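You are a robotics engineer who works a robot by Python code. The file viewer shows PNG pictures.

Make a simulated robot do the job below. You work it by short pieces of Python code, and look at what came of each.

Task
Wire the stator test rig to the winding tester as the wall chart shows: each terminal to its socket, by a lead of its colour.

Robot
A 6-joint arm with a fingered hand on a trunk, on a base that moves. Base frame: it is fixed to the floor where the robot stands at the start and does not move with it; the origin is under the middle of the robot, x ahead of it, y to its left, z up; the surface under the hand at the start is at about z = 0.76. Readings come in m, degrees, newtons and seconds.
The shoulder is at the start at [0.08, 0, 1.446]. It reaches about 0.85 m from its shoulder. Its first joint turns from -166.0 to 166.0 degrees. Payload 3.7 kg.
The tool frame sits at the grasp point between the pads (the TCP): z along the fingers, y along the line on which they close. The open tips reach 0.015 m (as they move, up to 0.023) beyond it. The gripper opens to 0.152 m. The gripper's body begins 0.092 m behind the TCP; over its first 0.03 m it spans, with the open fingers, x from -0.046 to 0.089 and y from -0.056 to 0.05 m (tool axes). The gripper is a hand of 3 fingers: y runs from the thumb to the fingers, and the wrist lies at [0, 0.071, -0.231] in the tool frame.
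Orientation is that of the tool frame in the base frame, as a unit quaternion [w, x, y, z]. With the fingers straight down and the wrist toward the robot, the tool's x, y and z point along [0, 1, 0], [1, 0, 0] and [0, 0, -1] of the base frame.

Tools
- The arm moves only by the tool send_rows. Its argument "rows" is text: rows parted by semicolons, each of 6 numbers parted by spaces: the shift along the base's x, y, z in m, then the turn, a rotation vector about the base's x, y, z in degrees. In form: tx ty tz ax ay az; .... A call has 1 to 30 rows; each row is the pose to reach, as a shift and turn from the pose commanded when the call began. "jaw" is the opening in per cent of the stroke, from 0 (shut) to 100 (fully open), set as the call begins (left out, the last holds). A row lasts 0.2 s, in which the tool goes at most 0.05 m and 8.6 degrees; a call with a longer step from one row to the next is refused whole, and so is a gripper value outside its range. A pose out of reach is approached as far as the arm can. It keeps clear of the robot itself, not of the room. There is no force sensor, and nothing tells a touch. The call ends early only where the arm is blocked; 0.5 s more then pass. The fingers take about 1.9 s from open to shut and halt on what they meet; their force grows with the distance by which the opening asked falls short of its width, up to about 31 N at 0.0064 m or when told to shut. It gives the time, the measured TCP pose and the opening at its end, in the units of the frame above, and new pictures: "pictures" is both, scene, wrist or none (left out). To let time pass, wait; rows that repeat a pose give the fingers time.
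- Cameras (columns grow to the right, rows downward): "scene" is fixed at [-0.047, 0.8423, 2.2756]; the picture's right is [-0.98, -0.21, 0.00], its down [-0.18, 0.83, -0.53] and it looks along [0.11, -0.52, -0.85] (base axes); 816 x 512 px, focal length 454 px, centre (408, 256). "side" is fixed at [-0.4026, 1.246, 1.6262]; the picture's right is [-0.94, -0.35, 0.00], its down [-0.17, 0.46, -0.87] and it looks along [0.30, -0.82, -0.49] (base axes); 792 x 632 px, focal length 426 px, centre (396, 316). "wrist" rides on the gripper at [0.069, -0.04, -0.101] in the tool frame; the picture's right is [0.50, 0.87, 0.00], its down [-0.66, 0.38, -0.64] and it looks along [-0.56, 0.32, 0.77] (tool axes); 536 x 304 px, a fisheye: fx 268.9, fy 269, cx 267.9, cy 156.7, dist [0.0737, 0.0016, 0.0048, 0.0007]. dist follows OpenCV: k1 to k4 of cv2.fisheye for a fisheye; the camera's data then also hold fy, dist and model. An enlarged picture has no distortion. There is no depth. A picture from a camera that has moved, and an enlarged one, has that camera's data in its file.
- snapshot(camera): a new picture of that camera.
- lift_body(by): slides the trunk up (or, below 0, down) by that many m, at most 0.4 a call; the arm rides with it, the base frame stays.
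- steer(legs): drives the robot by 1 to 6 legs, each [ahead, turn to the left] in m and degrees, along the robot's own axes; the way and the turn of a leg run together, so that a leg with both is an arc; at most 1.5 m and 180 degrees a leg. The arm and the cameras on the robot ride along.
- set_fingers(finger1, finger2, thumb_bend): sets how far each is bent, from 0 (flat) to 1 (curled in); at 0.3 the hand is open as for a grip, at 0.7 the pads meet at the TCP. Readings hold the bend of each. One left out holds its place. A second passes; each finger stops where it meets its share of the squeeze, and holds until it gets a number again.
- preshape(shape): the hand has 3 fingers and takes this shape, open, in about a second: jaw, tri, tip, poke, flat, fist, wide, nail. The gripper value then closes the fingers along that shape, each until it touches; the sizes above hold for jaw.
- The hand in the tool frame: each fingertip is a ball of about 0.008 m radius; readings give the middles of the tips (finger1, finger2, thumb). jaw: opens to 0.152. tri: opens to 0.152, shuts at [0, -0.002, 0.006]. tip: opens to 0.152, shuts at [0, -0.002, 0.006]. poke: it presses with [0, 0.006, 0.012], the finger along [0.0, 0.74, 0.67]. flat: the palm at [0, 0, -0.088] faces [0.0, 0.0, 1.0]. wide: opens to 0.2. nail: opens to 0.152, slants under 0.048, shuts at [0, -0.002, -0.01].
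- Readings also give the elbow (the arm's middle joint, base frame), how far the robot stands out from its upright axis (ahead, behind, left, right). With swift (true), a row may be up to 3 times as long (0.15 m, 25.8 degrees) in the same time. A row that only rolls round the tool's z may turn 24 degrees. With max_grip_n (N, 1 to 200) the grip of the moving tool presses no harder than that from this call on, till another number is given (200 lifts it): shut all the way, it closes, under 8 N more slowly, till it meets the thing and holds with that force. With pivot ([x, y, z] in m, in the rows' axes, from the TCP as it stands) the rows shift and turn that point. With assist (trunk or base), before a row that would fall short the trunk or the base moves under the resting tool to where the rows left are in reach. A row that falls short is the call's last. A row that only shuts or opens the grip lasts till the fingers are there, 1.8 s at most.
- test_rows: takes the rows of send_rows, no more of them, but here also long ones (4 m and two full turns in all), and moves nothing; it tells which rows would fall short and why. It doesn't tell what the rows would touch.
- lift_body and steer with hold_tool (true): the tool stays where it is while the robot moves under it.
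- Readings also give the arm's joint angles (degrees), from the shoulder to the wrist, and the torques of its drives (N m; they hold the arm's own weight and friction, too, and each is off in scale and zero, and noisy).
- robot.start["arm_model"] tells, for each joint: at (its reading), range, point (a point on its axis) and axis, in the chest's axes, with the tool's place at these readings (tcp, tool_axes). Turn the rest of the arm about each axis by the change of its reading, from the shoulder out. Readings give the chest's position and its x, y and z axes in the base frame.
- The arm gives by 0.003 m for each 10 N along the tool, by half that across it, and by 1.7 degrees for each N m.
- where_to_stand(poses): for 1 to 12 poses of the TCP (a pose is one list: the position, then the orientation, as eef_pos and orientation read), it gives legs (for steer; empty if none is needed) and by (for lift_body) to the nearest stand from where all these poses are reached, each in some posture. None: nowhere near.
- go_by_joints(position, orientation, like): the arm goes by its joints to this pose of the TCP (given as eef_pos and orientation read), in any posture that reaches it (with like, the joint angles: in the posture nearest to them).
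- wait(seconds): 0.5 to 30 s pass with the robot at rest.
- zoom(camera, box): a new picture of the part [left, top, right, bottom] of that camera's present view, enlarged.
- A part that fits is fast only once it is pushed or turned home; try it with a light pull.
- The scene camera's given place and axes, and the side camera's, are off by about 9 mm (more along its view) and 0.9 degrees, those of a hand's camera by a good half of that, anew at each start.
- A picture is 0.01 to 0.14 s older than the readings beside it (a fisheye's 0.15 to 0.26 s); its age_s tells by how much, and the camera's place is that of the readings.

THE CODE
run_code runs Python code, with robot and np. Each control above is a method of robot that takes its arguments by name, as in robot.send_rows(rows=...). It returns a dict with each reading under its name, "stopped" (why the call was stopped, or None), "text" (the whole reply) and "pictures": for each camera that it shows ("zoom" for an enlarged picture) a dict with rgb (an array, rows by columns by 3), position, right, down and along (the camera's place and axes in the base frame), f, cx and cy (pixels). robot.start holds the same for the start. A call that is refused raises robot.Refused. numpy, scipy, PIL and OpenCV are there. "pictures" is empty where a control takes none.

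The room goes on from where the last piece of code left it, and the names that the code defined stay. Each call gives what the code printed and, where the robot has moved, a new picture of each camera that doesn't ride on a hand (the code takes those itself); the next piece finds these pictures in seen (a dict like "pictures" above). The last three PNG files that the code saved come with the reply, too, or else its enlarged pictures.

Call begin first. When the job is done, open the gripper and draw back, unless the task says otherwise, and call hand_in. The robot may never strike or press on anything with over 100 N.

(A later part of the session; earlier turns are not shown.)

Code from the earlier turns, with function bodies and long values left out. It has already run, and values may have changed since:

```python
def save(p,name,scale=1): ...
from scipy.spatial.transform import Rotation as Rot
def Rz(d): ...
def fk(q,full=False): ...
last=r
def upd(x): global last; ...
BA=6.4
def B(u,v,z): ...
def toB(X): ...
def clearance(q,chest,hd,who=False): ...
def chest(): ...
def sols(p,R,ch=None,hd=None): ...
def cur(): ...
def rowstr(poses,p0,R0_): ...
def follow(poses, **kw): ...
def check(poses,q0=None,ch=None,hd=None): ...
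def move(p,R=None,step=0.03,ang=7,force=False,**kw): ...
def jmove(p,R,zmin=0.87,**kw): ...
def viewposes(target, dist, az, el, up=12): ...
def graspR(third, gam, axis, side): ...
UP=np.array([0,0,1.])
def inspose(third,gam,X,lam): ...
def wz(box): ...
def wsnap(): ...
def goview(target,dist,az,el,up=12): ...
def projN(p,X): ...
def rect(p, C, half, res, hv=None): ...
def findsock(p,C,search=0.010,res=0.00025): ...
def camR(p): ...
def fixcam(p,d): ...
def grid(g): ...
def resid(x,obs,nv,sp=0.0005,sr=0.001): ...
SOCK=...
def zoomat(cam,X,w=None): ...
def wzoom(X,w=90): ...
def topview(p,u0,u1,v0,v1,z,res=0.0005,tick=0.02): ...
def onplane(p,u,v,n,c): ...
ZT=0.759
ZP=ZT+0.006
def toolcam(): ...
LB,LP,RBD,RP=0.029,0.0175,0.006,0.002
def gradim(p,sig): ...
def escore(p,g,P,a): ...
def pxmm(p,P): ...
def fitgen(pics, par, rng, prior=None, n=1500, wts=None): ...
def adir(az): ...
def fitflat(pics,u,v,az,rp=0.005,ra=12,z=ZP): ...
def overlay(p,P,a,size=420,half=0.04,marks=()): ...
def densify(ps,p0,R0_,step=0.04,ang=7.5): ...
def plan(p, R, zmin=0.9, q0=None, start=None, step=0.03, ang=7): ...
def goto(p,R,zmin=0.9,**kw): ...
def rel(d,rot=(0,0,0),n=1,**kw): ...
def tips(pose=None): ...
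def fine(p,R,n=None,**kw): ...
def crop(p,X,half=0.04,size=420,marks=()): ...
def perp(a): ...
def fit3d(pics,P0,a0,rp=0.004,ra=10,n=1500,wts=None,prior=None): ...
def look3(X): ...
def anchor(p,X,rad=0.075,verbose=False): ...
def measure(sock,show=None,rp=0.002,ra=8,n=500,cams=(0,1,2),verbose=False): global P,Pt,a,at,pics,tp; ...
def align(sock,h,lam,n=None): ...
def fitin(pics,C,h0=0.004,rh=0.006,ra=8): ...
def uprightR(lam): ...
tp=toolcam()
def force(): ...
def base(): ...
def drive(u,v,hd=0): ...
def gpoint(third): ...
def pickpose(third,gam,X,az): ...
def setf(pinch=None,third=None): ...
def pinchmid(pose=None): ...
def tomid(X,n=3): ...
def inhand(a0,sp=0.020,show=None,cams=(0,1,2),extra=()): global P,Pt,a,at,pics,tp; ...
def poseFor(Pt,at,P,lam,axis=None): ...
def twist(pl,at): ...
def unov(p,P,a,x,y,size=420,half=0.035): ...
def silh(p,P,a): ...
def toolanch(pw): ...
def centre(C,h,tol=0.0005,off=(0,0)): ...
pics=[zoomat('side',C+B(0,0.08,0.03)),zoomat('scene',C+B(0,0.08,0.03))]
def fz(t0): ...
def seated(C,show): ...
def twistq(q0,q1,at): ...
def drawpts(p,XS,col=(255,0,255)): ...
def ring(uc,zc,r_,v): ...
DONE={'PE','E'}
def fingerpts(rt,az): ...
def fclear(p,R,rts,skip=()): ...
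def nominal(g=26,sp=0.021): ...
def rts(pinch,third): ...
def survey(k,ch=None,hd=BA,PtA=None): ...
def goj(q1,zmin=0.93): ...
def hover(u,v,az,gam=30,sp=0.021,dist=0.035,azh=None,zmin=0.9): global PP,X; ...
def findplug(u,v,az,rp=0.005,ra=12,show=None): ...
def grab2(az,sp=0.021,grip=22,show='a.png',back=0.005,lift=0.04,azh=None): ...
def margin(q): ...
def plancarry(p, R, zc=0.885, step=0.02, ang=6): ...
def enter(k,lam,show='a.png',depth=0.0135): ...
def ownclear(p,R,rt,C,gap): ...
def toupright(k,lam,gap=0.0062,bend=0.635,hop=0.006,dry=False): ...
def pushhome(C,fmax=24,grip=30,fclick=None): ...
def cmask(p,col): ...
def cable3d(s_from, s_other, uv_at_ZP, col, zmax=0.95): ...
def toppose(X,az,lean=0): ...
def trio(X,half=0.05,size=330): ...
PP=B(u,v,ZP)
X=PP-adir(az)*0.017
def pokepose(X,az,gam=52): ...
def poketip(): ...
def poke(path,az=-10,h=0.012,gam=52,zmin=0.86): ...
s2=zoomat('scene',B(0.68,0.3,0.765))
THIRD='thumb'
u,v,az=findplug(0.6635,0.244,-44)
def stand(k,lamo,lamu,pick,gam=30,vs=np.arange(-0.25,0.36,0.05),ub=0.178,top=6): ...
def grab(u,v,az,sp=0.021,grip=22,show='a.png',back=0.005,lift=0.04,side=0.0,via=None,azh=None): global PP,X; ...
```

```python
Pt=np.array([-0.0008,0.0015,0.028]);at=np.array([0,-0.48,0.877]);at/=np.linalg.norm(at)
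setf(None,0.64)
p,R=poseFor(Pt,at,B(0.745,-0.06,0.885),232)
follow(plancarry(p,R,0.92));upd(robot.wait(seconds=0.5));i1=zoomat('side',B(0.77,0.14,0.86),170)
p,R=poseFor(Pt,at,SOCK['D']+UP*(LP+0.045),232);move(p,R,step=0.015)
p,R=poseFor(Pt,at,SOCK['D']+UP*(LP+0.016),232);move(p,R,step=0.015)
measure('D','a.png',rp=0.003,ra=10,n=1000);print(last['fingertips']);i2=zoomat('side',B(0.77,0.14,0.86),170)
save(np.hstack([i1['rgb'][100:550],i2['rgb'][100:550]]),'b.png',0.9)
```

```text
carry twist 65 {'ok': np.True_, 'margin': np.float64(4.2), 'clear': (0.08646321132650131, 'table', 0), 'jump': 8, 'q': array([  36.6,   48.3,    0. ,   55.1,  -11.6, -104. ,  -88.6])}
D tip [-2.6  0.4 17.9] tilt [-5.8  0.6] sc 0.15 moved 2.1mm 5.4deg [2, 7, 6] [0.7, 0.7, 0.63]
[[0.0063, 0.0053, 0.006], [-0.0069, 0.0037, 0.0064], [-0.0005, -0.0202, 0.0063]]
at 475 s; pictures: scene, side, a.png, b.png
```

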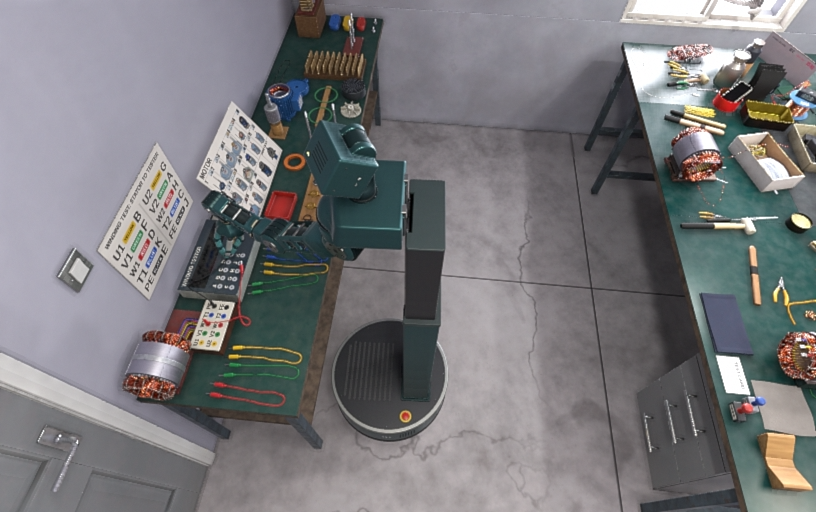

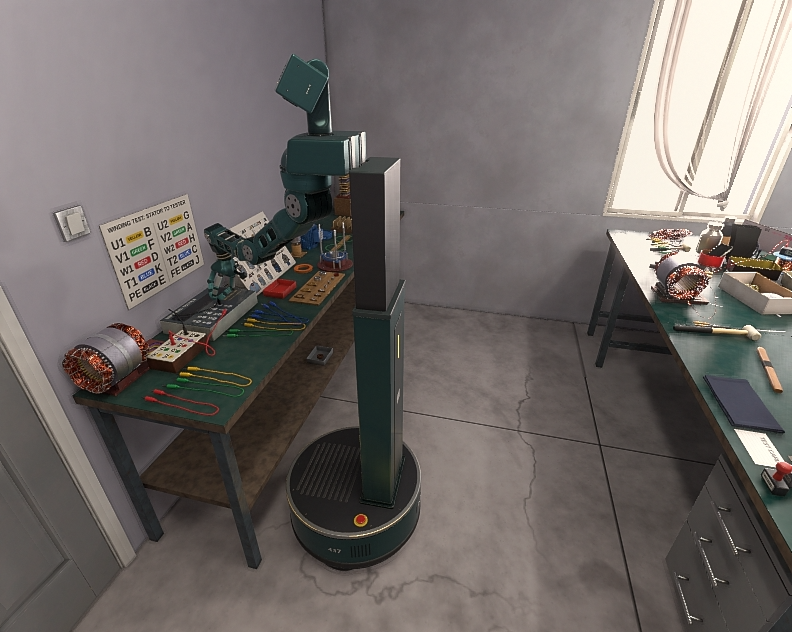

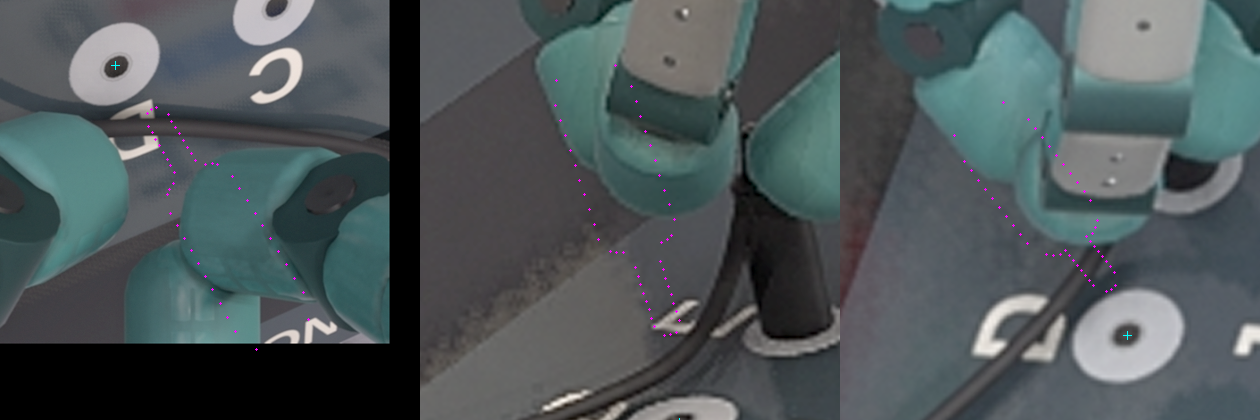

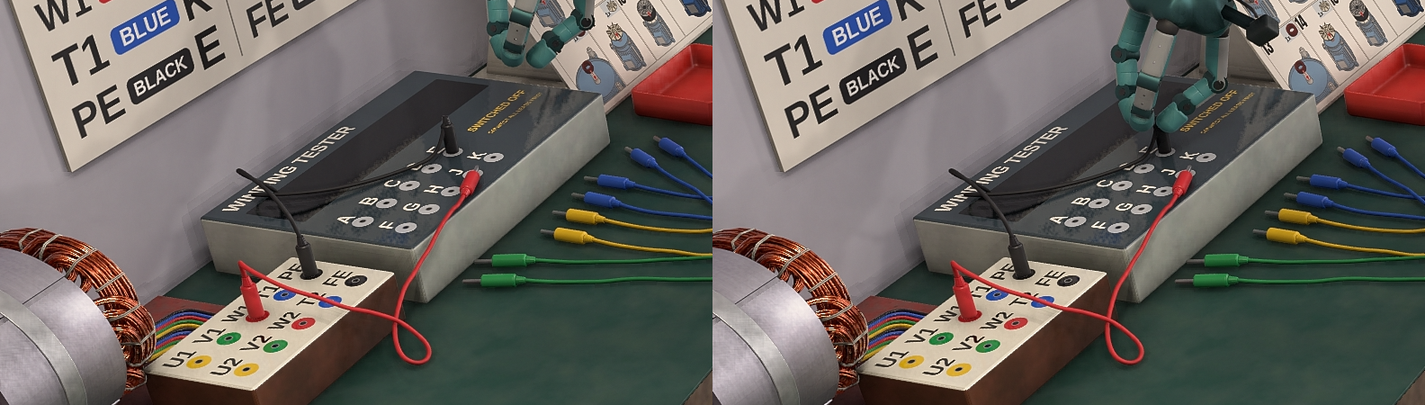

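```python
rel(B(-0.02,-0.05,0.06),n=5);upd(robot.wait(seconds=0.5))
Xc=B(0.735,0.03,0.825);s1=zoomat('side',Xc);s2=zoomat('scene',Xc)
save(np.hstack([topview(p,0.68,0.82,-0.04,0.12,0.825,0.0003,0.01) for p in (s1,s2)]),'b.png')
```

```text
at 477 s; pictures: scene, side, b.png
```

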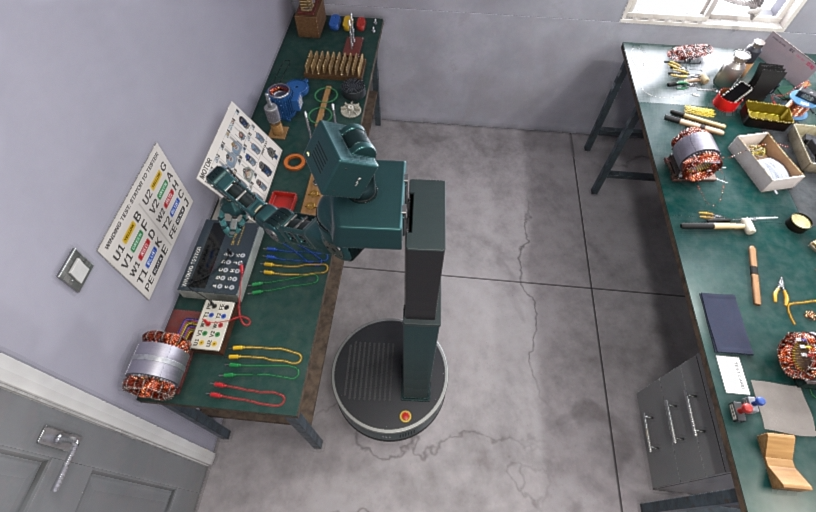

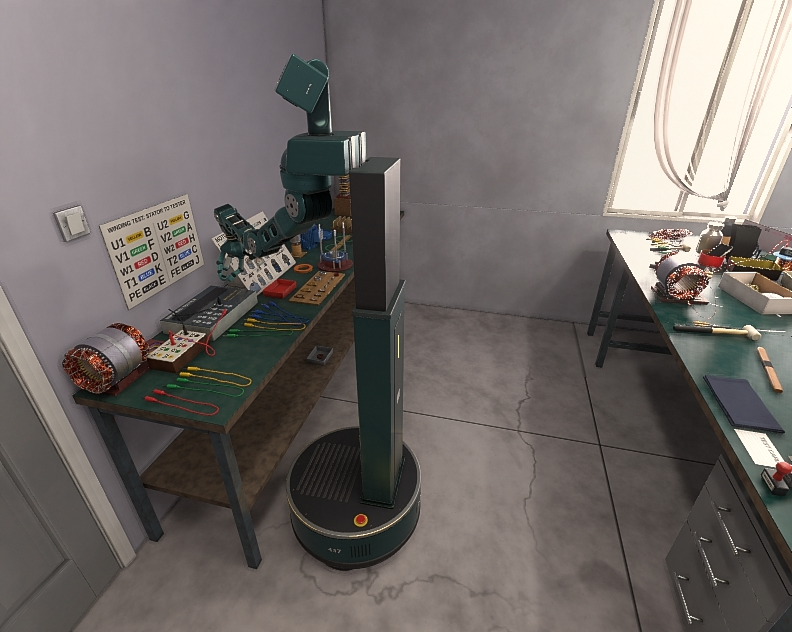

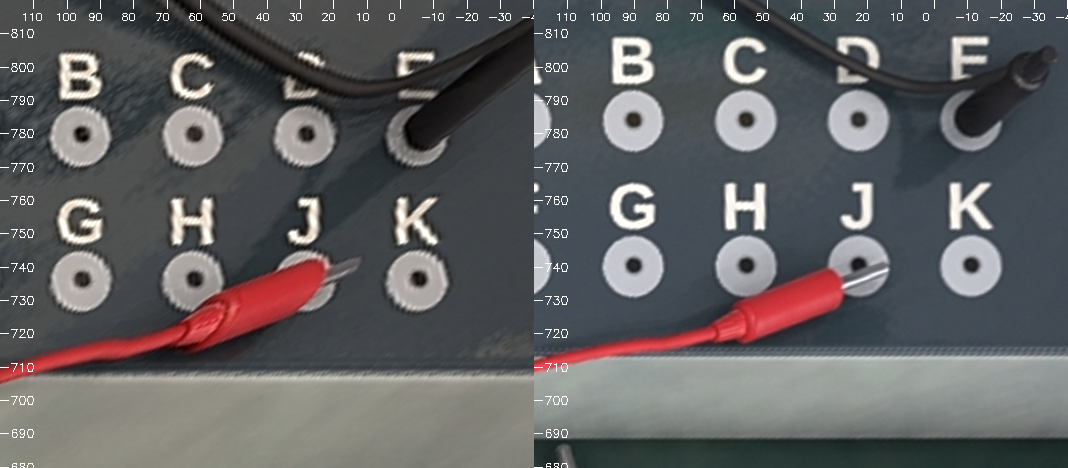

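```python
P,a,sc=fit3d([s1,s2],B(0.7345,0.029,0.825),adir(-68),0.003,8,800);print(toB(P),toB(a),sc)
save(np.hstack([overlay(p,P,a,330,0.04) for p in (s1,s2)]),'a.png')
def stand(k,lamo,lamu,pick,gam=30,vs=np.arange(-0.25,0.46,0.05),ubs=(0.178,),top=5,zs=ZT):
    Pn,an=nominal(28);out=[]
    Xg=B(pick[0],pick[1],zs+0.0105)-adir(pick[2])*0.02
    for ub in ubs:
     for vb in vs:
      for zt in (1.2,1.24,1.28,1.32,1.36,1.4):
        ch=B(ub,vb,zt)
        po=poseFor(Pn,an,SOCK[k]+UP*0.008,lamo);pu=(SOCK[k]+UP*0.03,uprightR(lamu));pk=pickpose(THIRD,gam,Xg,pick[2])
        def best(p,R,dzs):
            r_=[]
            for dz in dzs:
                c=[q for q in sols(p+UP*dz,R,ch,BA) if clearance(q,ch,BA)>0.005 and q[5]<0]
                if not c: return -1,None
                q=max(c,key=margin);r_.append(margin(q))
            return min(r_),q
        m1,q1=best(*pk,(0.05,0));m2,q2=best(*po,(0.04,0));m3,q3=best(*pu,(0.06,0))
        if min(m1,m2,m3)>0: out.append((round(min(m1,m2,m3)),ub,round(float(vb),2),zt,[round(m1),round(m2),round(m3)],round(twistq(q1,q2,an))))
    out.sort(key=lambda x:-x[0]+0.1*max(0,abs(x[5])-110));print(k,lamo,lamu,out[:top])
for az_ in (-68,-55):
    stand('D',232,315,(0.7345,0.029,az_),zs=0.819,gam=33)
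    p,R=pickpose('thumb',33,B(0.7345,0.029,0.8295)-adir(az_)*0.021,az_);print(fclear(p,R,[0.019,0.019,0.027]),[q.round() for q in sols(p,R)])
```

```text
[0.7336 0.0313 0.8257] [ 0.3708 -0.9287  0.0008] 0.6069716638687142
D 232 315 [(13, 0.178, 0.2, 1.32, [34, 13, 20], 41), (13, 0.178, 0.25, 1.28, [33, 13, 14], 44), (8, 0.178, 0.3, 1.2, [33, 9, 8], 49), (7, 0.178, 0.15, 1.32, [28, 7, 25], 41), (6, 0.178, 0.15, 1.36, [6, 15, 28], 36)]
(-0.8, 'tester') [array([  -8.,   19.,    0.,   56., -100.,  -81.,  -74.])]
D 232 315 [(15, 0.178, 0.15, 1.36, [28, 15, 28], 50), (13, 0.178, 0.2, 1.32, [25, 13, 20], 53), (13, 0.178, 0.25, 1.28, [24, 13, 14], 55), (11, 0.178, 0.1, 1.36, [30, 11, 33], 50), (8, 0.178, 0.05, 1.36, [20, 8, 36], 49)]
(-0.8, 'tester') [array([  -5.,    8.,    0.,   72., -103.,  -64.,  -76.])]
at 477 s; pictures: a.png
```

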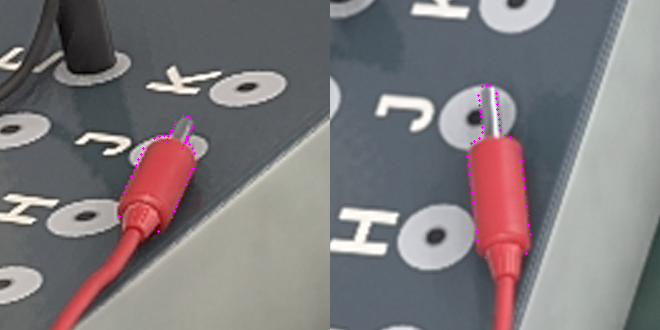

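```python
SURF=ZT
def hover(u,v,az,gam=30,sp=0.021,dist=0.035,azh=None,zmin=0.9):
    global X,PP
    azh=az if azh is None else azh
    PP=B(u,v,SURF+0.006);X=PP-adir(az)*sp;X[2]=SURF+0.0105
    p,R=pickpose(THIRD,gam,X,azh);d=UP*0.85-adir(azh)*0.1
    goto(p+d*dist+UP*0.03,R,zmin);move(p+d*dist,R);print('hover q',last['joint angles'])
def inhand(a0,sp=0.020,show=None,extra=()):
    # wrist view only; the axis lies in the plane midway between the pads
    global Pt,at,pics,P,a,tp
    tp=toolcam();T3=Rz(0 if THIRD=='thumb' else 120);ft=np.array(last['fingertips']);Mt=(ft[0]+ft[1])/2 if THIRD=='thumb' else (ft[1]+ft[2])/2
    M=tp[0]+tp[1]@Mt;pw=wzoom(M+a0*sp,120);tp=toolanch(pw);g0=np.degrees(np.arccos((tp[1].T@a0)[2]))
    def par(x):
        g=np.radians(g0+x[0]);a_=T3@np.array([np.radians(x[3]),-np.sin(g),np.cos(g)]);a_/=np.linalg.norm(a_);s=T3@np.array([0,np.cos(g),np.sin(g)])
        return tp[0]+tp[1]@(Mt+s*(0.005+x[1])+a_*(sp+x[2])),tp[1]@a_
    x,sc=fitgen([pw],par,[14,0.004,0.005,3],n=600,prior=lambda y:0.005*(y**2).sum()+0.02*y[3]**2);P,a=par(x);Pt=tp[1].T@(P-tp[0]);at=tp[1].T@a
    sep=np.linalg.norm(ft[0]-ft[1]) if THIRD=='thumb' else np.linalg.norm(ft[1]-ft[2])
    print('inhand sc %.2f gamma %.1f sp %.1f off %.1f sep %.1f'%(sc,g0+x[0],(sp+x[2])*1000,5+x[1]*1000,sep*1000),Pt,at)
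    pics=[pw,zoomat('side',P),zoomat('scene',P)]
    if show: save(np.hstack(list(extra)+[overlay(p,P,a,300,0.035) for p in pics]),show)
    return 5+x[1]*1000
def grab2(az,sp=0.021,grip=18,show='a.png',back=0.005,lift=0.03,azh=None,press=0.0045):
    azh=az if azh is None else azh
    upd(robot.wait(seconds=0.5));e=X-np.mean([pinchmid(),pinchmid(cur())],0);z0=wzoom(PP,110)
    rel(e*np.array([0.7,0.7,1])+[0,0,-press],n=2,max_grip_n=grip);upd(robot.wait(seconds=0.5));print('down',(toB(pinchmid()-X)*1000).round(1))
    setf(0.715);upd(robot.wait(seconds=0.5));print(last['bend'],(toB(pinchmid()-X)*1000).round(1))
    rel(UP*0.012-adir(az)*back,n=3);rel(UP*(lift-0.012),n=3);upd(robot.wait(seconds=0.5));print(last['bend'],last['fingertips'])
    return inhand(adir(azh),sp-0.002,show,extra=[overlay(z0,PP,adir(az),300,0.035)])
def grab(u,v,az,sp=0.022,grip=18,show='a.png',back=0.005,lift=0.03,side=0.0,via=None,azh=None,press=0.0045):
    global X,PP
    PP=B(u,v,SURF+0.006);X=PP-adir(az)*sp;X[2]=SURF+0.0105;Y=X+adir(az+90)*side
    tomid(Y+UP*0.014+(0 if via is None else via));tomid(Y+UP*0.002,3);upd(robot.wait(seconds=0.5));e=X-np.mean([pinchmid(),pinchmid(cur())],0);print('at',(toB(-e)*1000).round(1))
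    if e[2]<-0.0045:
        upd(robot.wait(seconds=1));e=X-np.mean([pinchmid(),pinchmid(cur())],0)
    if e[2]<-0.0045:
        rel(UP*0.006);save(np.hstack([overlay(p,PP,adir(az),400,0.05) for p in [wzoom(PP,130),zoomat('side',X),zoomat('scene',X)]]),show);raise Exception('stopped high')
    return grab2(az,sp,grip,show,back,lift,azh,press)
SURF=0.8193
setf(0.56,0.56);setf(0.645,0.6)
hover(0.7336,0.0313,-68,gam=32,zmin=0.93)
grab(0.7336,0.0313,-68,back=0)
```

```text
hover q [-8.9, 17.3, 0.0, 65.1, -99.1, -81.3, -81.0]
at [-0.2  0.1  3.2]
down [ 1.  -0.  -1.7]
[0.67, 0.66, 0.6] [ 2.6 -1.9 -1.4]
[0.68, 0.64, 0.6] [[0.0087, 0.0049, 0.0086], [-0.0131, 0.008, 0.0099], [0.0004, -0.0276, 0.0061]]
inhand sc 0.63 gamma 30.8 sp 23.3 off 5.7 sep 22.1 [-0.0005 -0.0006  0.0321] [ 0.073  -0.5103  0.8569]
at 494 s; pictures: scene, side, a.png
```

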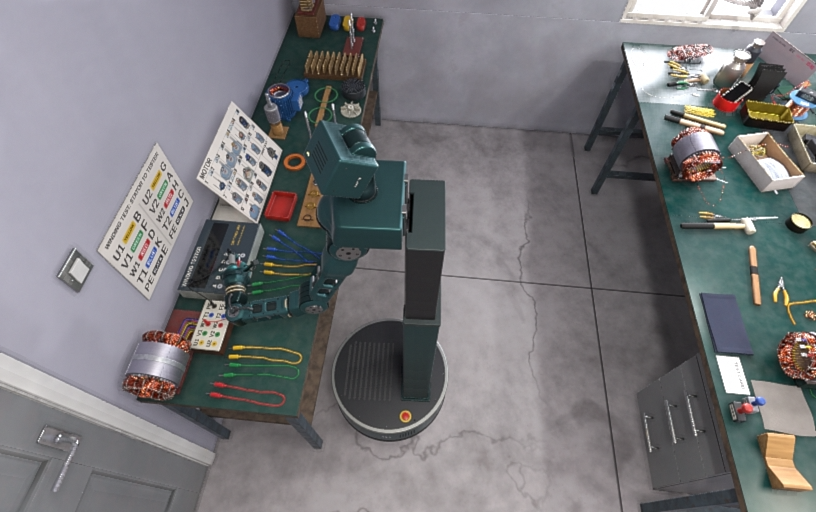

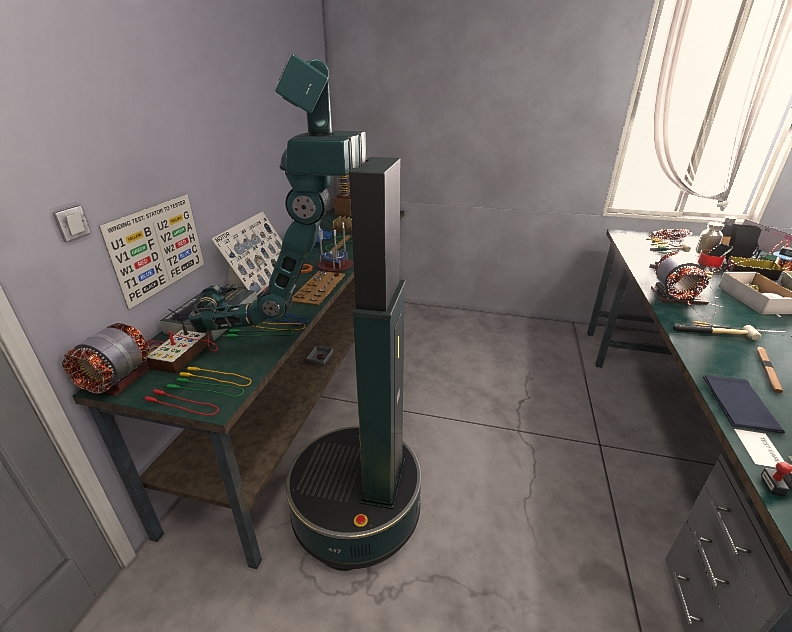

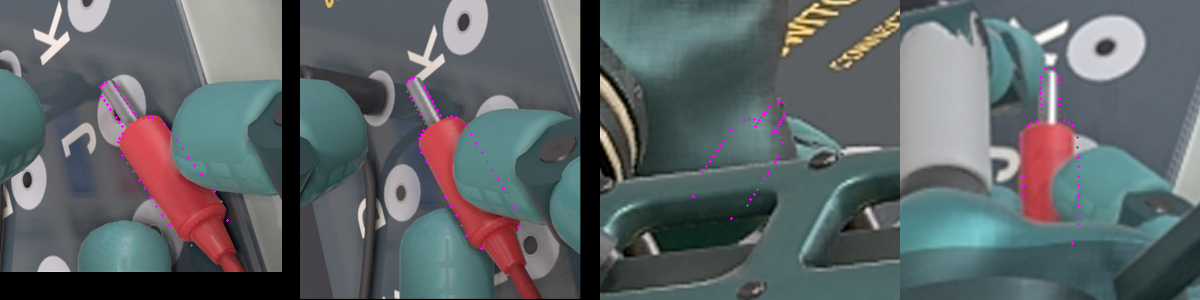

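```python
setf(None,0.64)
def over(k,lam,zc=0.915,show='a.png'):
    p,R=poseFor(Pt,at,SOCK[k]+UP*(LP+0.016),lam);print('clear',fclear(p-UP*0.027,R,rts(0.013,0.02),[k]))
    follow(plancarry(p,R,zc));measure(k,show,rp=0.003,ra=10,n=1000);print(last['fingertips'])
over('D',230)
```

```text
clear (5.6, 'E')
carry twist 41 {'ok': np.True_, 'margin': np.float64(4.0), 'clear': (0.07124411042726672, 'tester', 0), 'jump': 4, 'q': array([  27.4,   41. ,    0. ,   63. ,  -10.3, -102.7,  -74.2])}
D tip [-0.3 -3.2 16.6] tilt [-3.3 -4.2] sc 0.38 moved 1.5mm 5.2deg [2, 7, 6] [0.68, 0.64, 0.63]
[[0.0079, 0.0059, 0.0086], [-0.014, 0.0082, 0.0112], [0.0, -0.0197, 0.006]]
at 503 s; pictures: scene, side, a.png
```

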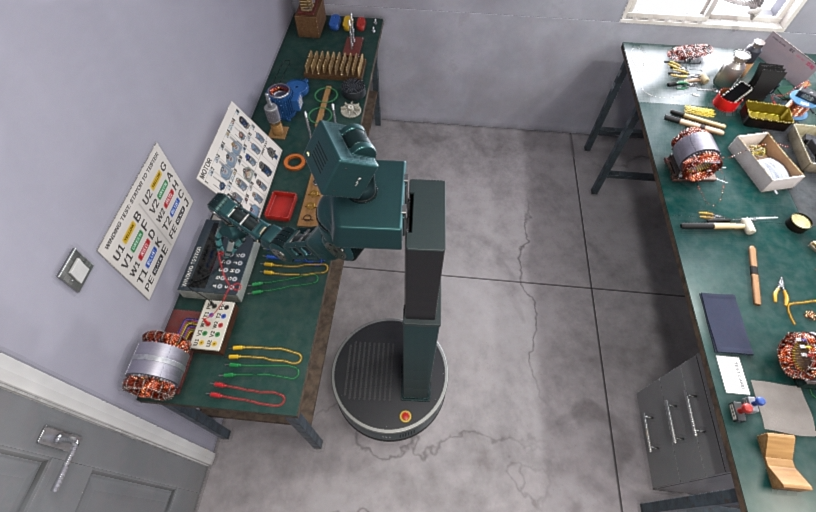

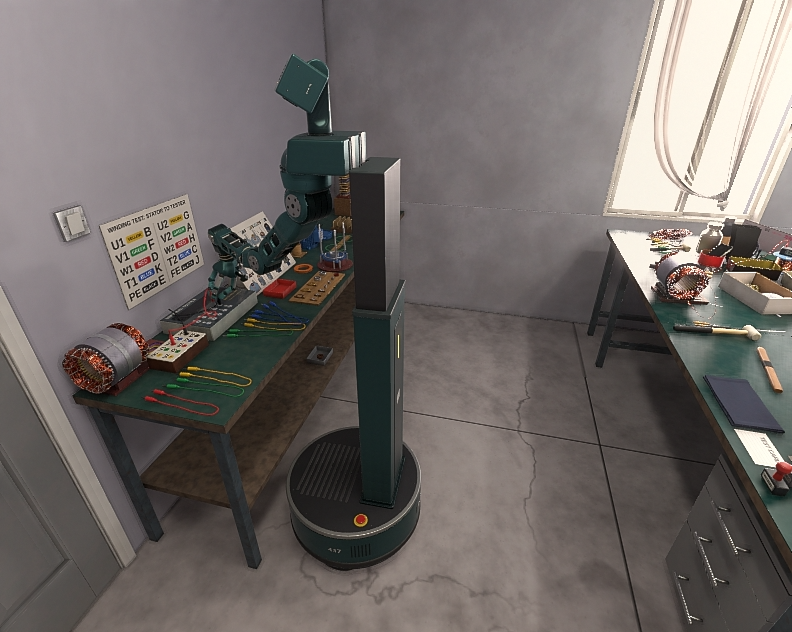

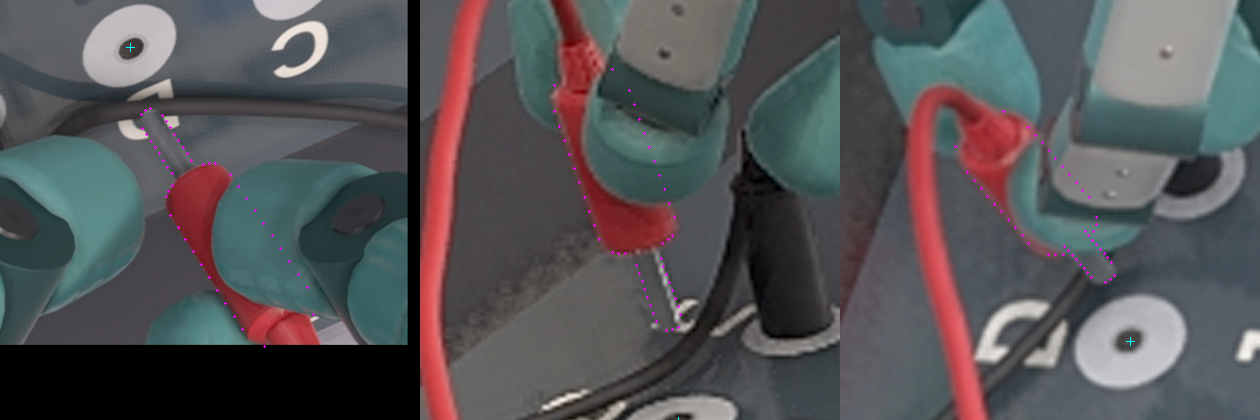

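```python
enter('D',230,depth=0.0125)
```

```text
D tip [0.9 0.5 8.8] tilt [ 0.7 -0.1] sc 0.41 moved 1.8mm 0.6deg [2, 7, 6] [0.68, 0.64, 0.63]
D tip [0.5 0.3 7.4] tilt [ 0.7 -0.4] sc 0.44 moved 1.7mm 0.6deg [2, 7, 6] [0.68, 0.64, 0.63]
tip z -3.4 F 2.4 [[0.0079, 0.0059, 0.0086], [-0.014, 0.0082, 0.0112]]
tip z -7.8 F 4.2 [[0.0079, 0.0059, 0.0086], [-0.0125, 0.0088, 0.0113]]
tip z -11.6 F 1.9 [[0.0034, 0.002, 0.0056], [-0.009, 0.0046, 0.0108]]
at 511 s; pictures: scene, side, a.png
```

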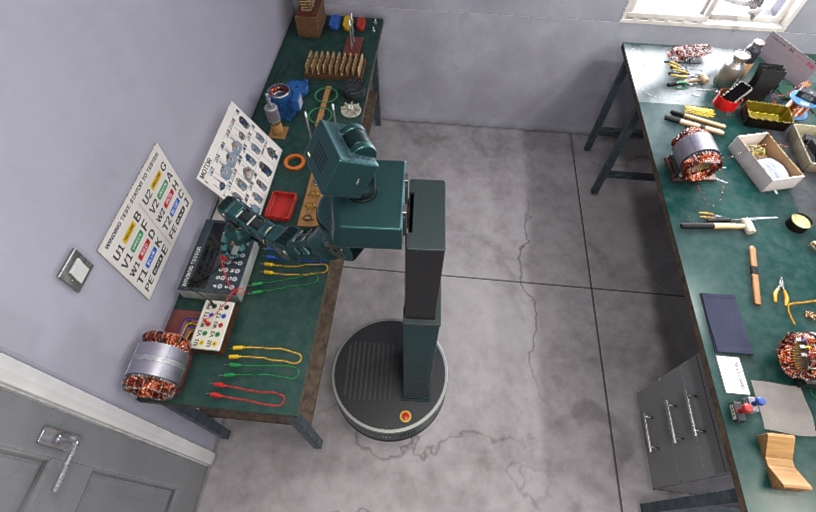

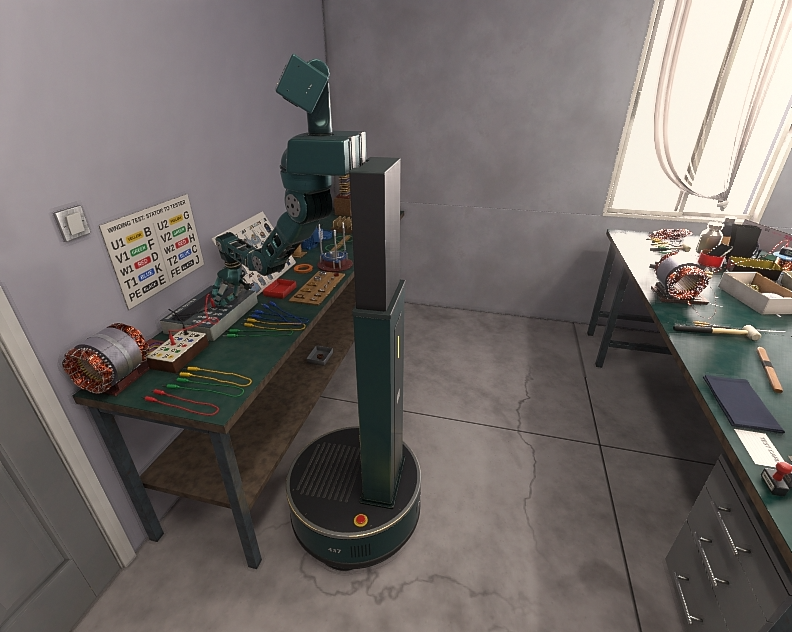

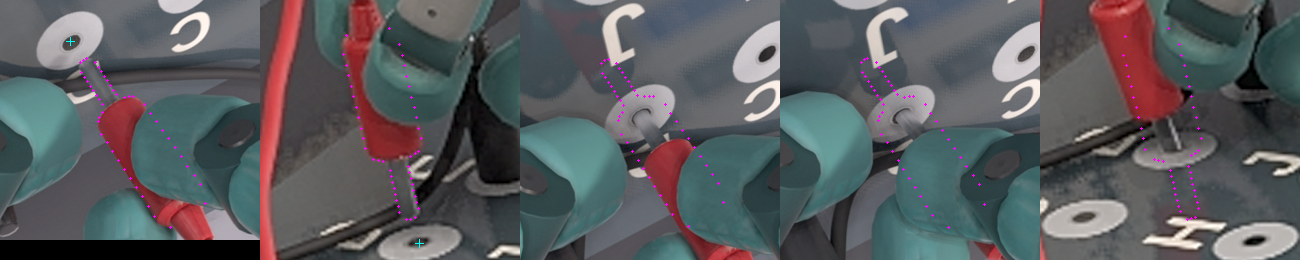

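```python
C=SOCK['D'];rel([0,0,0.004]);setf(0.625,0.625);upd(robot.wait(seconds=0.5))
pics=[anchor(p,C) for p in [wzoom(C+UP*0.02,130),zoomat('side',C),zoomat('scene',C)]]
h,tl,sc,(P,a)=fitin(pics,C,0.011,0.003,12);print(h,tl,sc)
save(np.hstack([overlay(p,P,a,marks=[C],half=0.04) for p in pics]),'a.png')
toupright('D',315,gap=0.011,hop=0.028,dry=True)
```

```text
0.012828610117180917 [ 0.6969 -4.3467] 0.3544948494277525
upright True 14.6 (4.0, 'E') 6.7
at 514 s; pictures: scene, side, a.png
```

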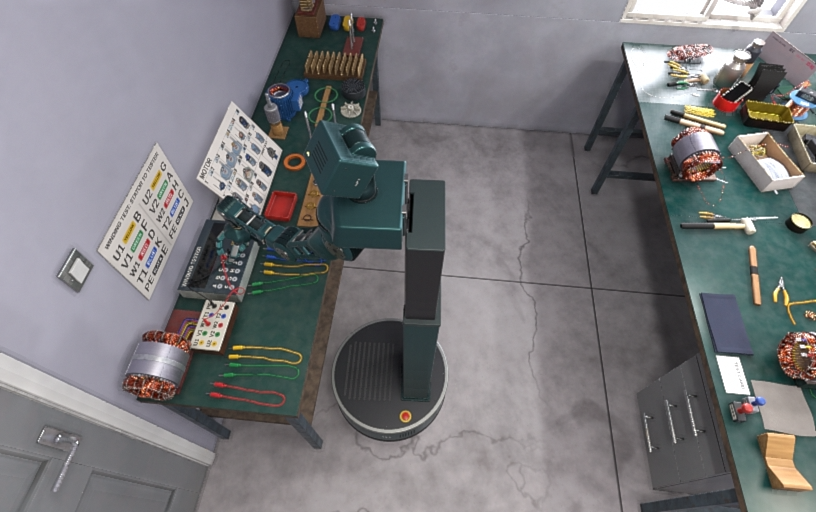

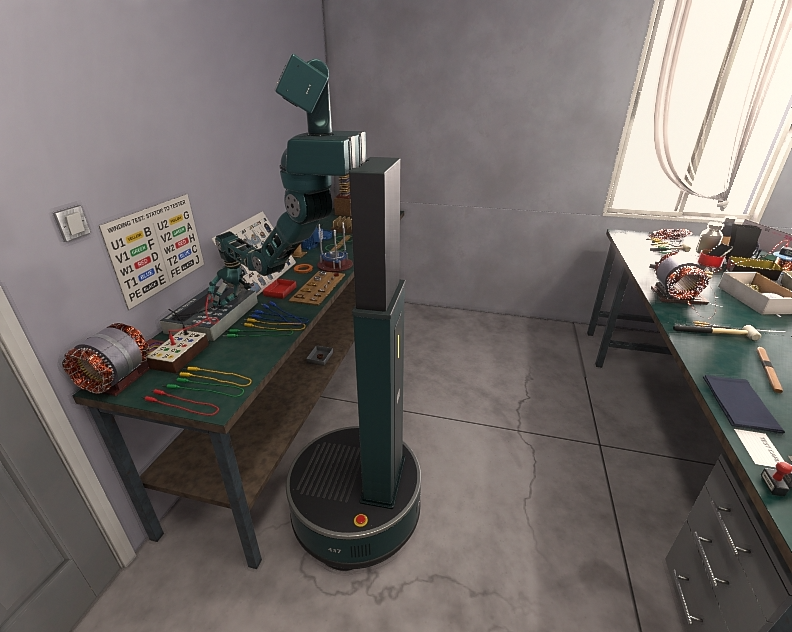

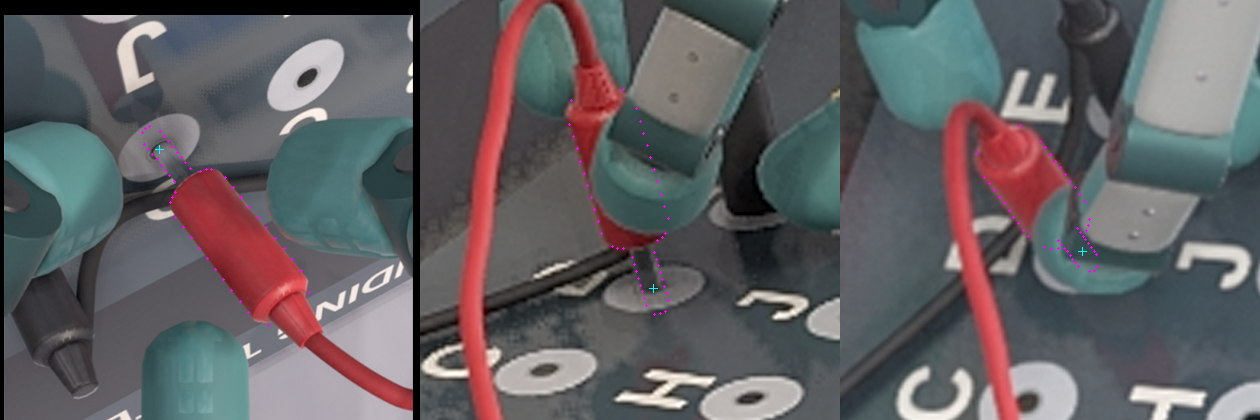

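```python
ch,hd=chest()
def leanR(lam,lean): return poseFor(np.zeros(3),nominal(lean)[1],np.zeros(3),lam)[1]
for lam in (230,238):
  for zt in (1.32,1.27,1.22):
    s=''
    for lean in (0,4,8,12):
        R=leanR(lam,lean);c=sols(C+UP*0.036-R@np.array([0,0,0.006]),R,np.r_[ch[:2],zt],hd);s+='%14s'%('-' if not c else '%d j4 %d'%(margin(c[0]),c[0][3]))
    print(lam,zt,s)
```

```text
230 1.32              -             -             -             -
230 1.27              -       0 j4 20       9 j4 33       8 j4 40
230 1.22        4 j4 28       1 j4 37       0 j4 44             -
238 1.32              -             -             -       4 j4 24
238 1.27        0 j4 20      12 j4 32      11 j4 38      10 j4 42
238 1.22        4 j4 38       3 j4 43       3 j4 47       2 j4 50
at 514 s; pictures: none, as the robot has not moved
```

```python
rel([0,0,0.004]);p0=cur()[0]
upd(robot.lift_body(by=1.25-last['chest position'][2],hold_tool=True));print(toB(cur()[0]-p0)*1000,last['joint angles'])
def toupright(k,lam,gap=0.0062,bend=0.635,hop=0.006,dry=False,lean=0,opened=False,hg=0.023):
    C=SOCK[k];g=np.array([0,0,0.006]);rt=[0.0225]*3
    if not dry and not opened: rel([0,0,0.002]);setf(bend,bend);upd(robot.wait(seconds=0.5))
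    p0,R0_=toolcam();R=leanR(lam,lean);G0=p0+R0_@g;G1=C+UP*(gap+hg);rv=Rot.from_matrix(R@R0_.T).as_rotvec();n=max(6,int(np.degrees(np.linalg.norm(rv))/5));ps=[]
    ps.append((p0+UP*hop*0.7,R0_))
    for i in range(1,n+1):
        t=i/n;Ri=Rot.from_rotvec(rv*t).as_matrix()@R0_;G=G0+(G1-G0)*min(1,t*2.5)+UP*hop;ps.append((G-Ri@g,Ri))
    ps.append((G1-R@g,R));ps=densify(ps,p0,R0_,0.015,6)
    ck=check(ps);fc=min(fclear(p,Ri,rt,[k]) for p,Ri in ps);oc=min(ownclear(p,Ri,rt,C,gap) for p,Ri in ps);print('upright',ck['ok'],ck.get('margin'),fc,oc)
    if dry: return
    if not ck['ok'] or fc[0]<-1.5 or oc<-1.5: raise Exception('upright refused')
    upd(robot.send_rows(rows=rowstr(ps,p0,R0_)))
    o=toB(-R@g);return centre(C,gap+hg+o[2],off=o[:2])
pw=toupright('D',235,gap=0.0128,hop=0.0,lean=3,opened=True,hg=0.022)
save(np.hstack([overlay(p,C+UP*0.0128,-UP,360,0.04) for p in (pw,zoomat('side',C))]),'b.png');print(last['joint angles'])
```

```text
[0.8173 0.1096 1.6   ] [29.6, 42.1, 0.0, 70.0, -5.8, -110.0, -76.4]
upright True 4.7 (4.1, 'E') 4.8
centre [ 0.4  0.4 -0.4] 1
[15.4, 60.0, 0.0, 34.1, -35.1, -106.6, -73.7]
at 521 s; pictures: scene, side, b.png
```

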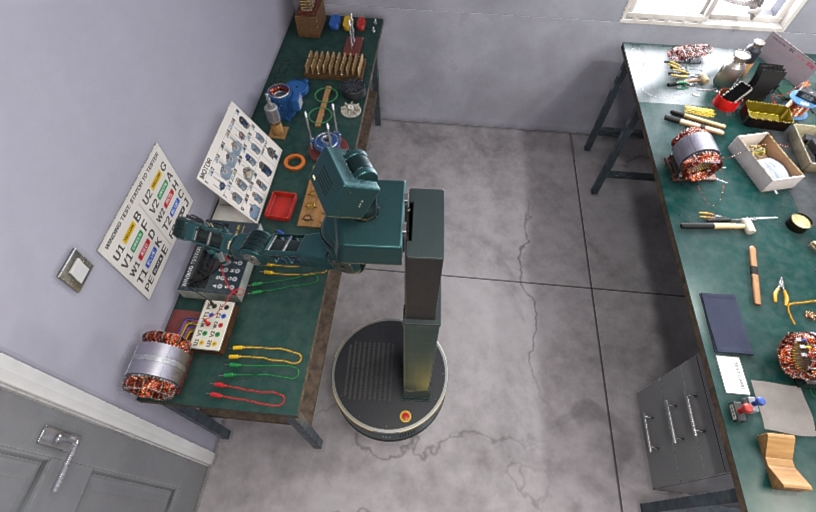

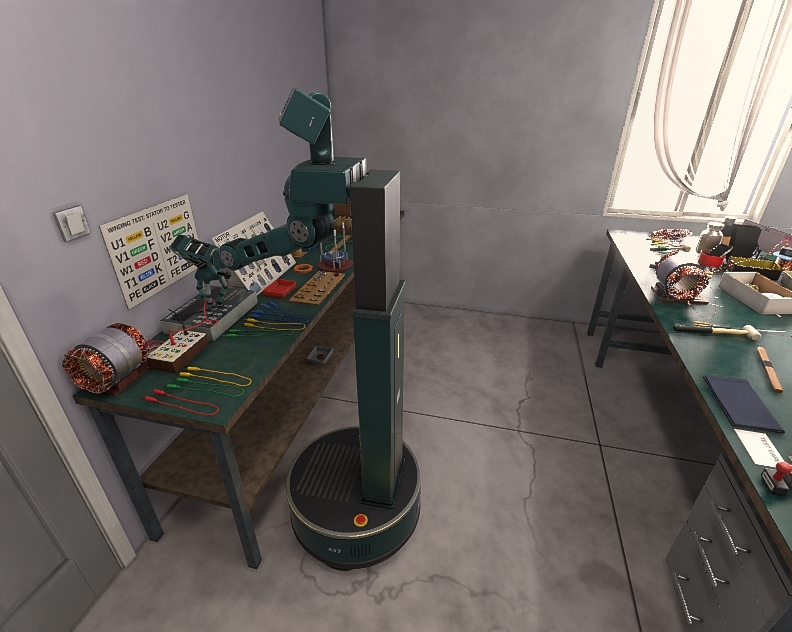

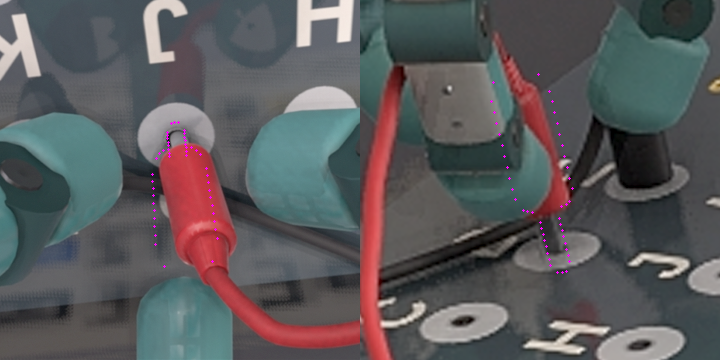

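```python
rel([0,0,0],jaw=0,max_grip_n=12);upd(robot.wait(seconds=1));print(last['bend'],last['fingertips'],last['gripper_width'])
ims=[overlay(anchor(wzoom(C+UP*0.02,130),C),C+UP*0.0128,-UP,300,0.035)];t0=force()[1];z0=toolcam()[0][2]
for i in range(3):
    rel([0,0,-0.0035],n=2);upd(robot.wait(seconds=0.5));print(round(fz(t0),1),round((toolcam()[0][2]-z0)*1000,1),last['bend'])
ims+=[overlay(p,C+UP*0.006,-UP,300,0.035) for p in (anchor(wzoom(C+UP*0.02,130),C),zoomat('side',C))]
save(np.hstack(ims),'a.png',1.2)
```

```text
[0.69, 0.68, 0.68] [[0.0086, 0.0049, 0.0066], [-0.0116, 0.0056, 0.0066], [0.0002, -0.0113, 0.0053]] 0.0065
5.9 -1.1 [0.69, 0.68, 0.68]
5.4 -4.0 [0.69, 0.68, 0.68]
8.2 -6.2 [0.69, 0.68, 0.68]
at 527 s; pictures: scene, side, a.png
```

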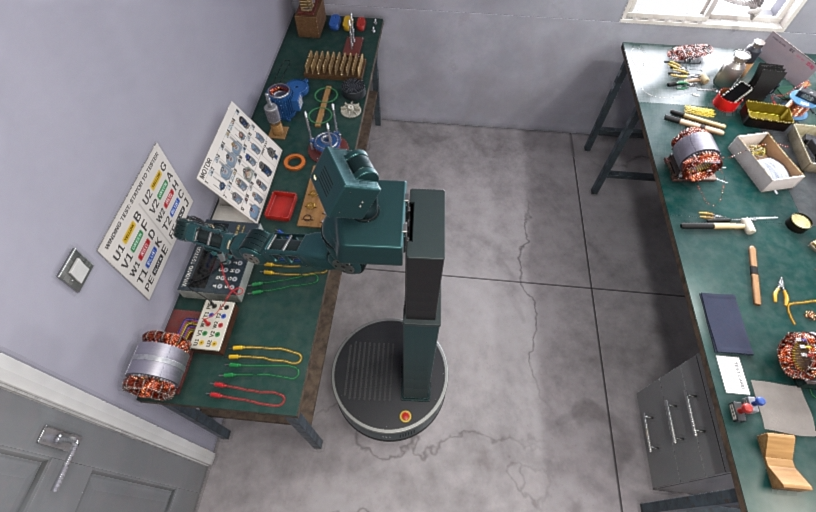

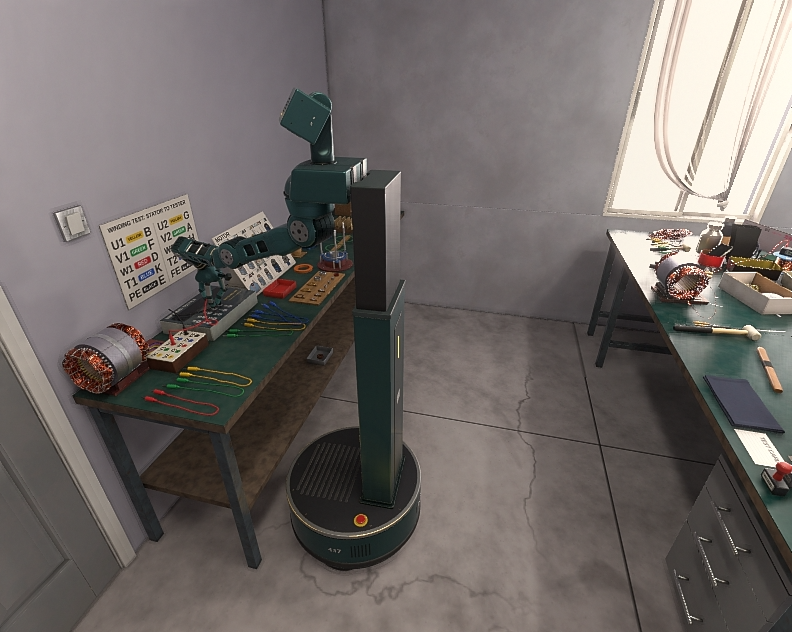

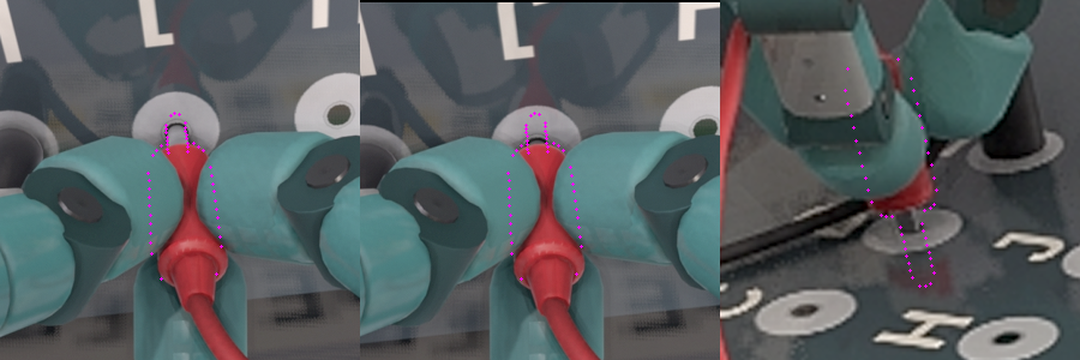

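```python
rel([0,0,0.004]);pushhome(C,24,fclick=7.5)
rel([0,0,0],jaw=17);upd(robot.wait(seconds=0.5));rel([0,0,0.03],n=3);seated(C,'a.png');DONE.add('D')
rel([0,0,0.02],n=2)
```

```text
grip [0.69, 0.68, 0.68] 0.0069
4:5N/-0.3 8:15N/-0.8 12:20N/-3.2 15:17N/-8.3 18:22N/-8.6 21:28N/-8.2 lat [0.5 0.3]
drop 6.9, unloaded F 6.2 z -8.2
at 538 s; pictures: scene, side, a.png
```

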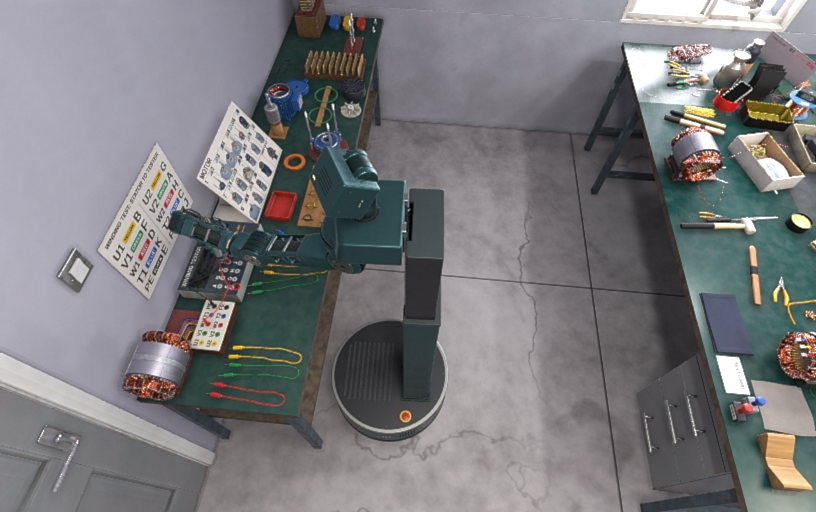

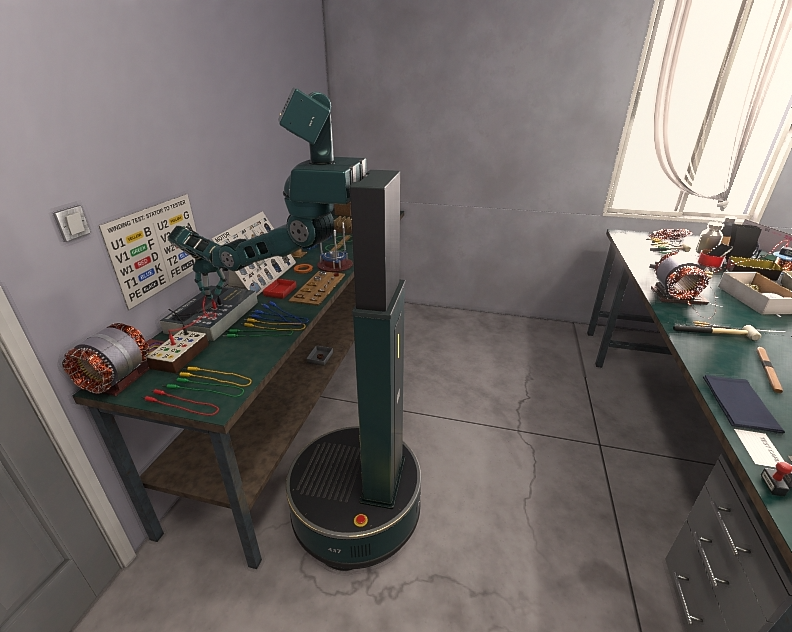

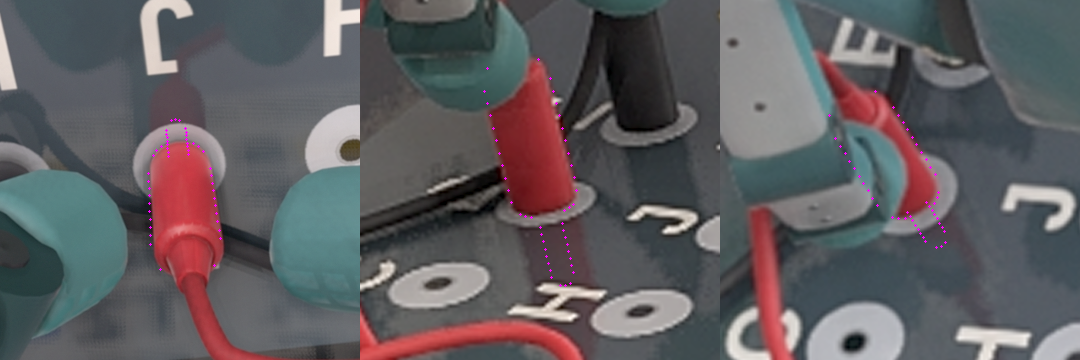

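```python
upd(robot.lift_body(by=0.08))
QT=np.array([35,12,0,100,-30,-105,-40.]);print(toB(chest()[0]+Rz(chest()[1])@fk(QT)[0]))
goj(QT);upd(robot.wait(seconds=0.5))
def overview(name='a.png',Xc=None,w=150):
    Xc=B(0.75,0.17,0.83) if Xc is None else Xc
    s1=zoomat('side',Xc,w);s2=zoomat('scene',Xc,w*1.25);save(np.hstack([s1['rgb'][60:572,:],s2['rgb'][:,130:700]]),name);return s1,s2
s1,s2=overview()
```

```text
[ 0.611  -0.107   0.8603]
Traceback (most recent call last):
  File "code93", line 3, in <module>
    goj(QT);upd(robot.wait(seconds=0.5))
    ~~~^^^^
  File "code57", line 3, in goj
    if not(ck['margin']>0.5 and ck['clear'][0]>0.02) or lo<min(zmin,cur()[0][2]-0.003): raise Exception('goj refused %s %.3f'%(ck,lo))
                                                                                        ^^^^^^^^^^^^^^^^^^^^^^^^^^^^^^^^^^^^^^^^^^^^^^
Exception: goj refused {'ok': np.True_, 'margin': np.float64(3.7), 'clear': (0.11539215344995148, 'table', 1), 'jump': 7, 'q': array([  35.,   12.,    0.,  100.,  -30., -105.,  -40.])} 0.860
at 540 s; pictures: scene, side
```

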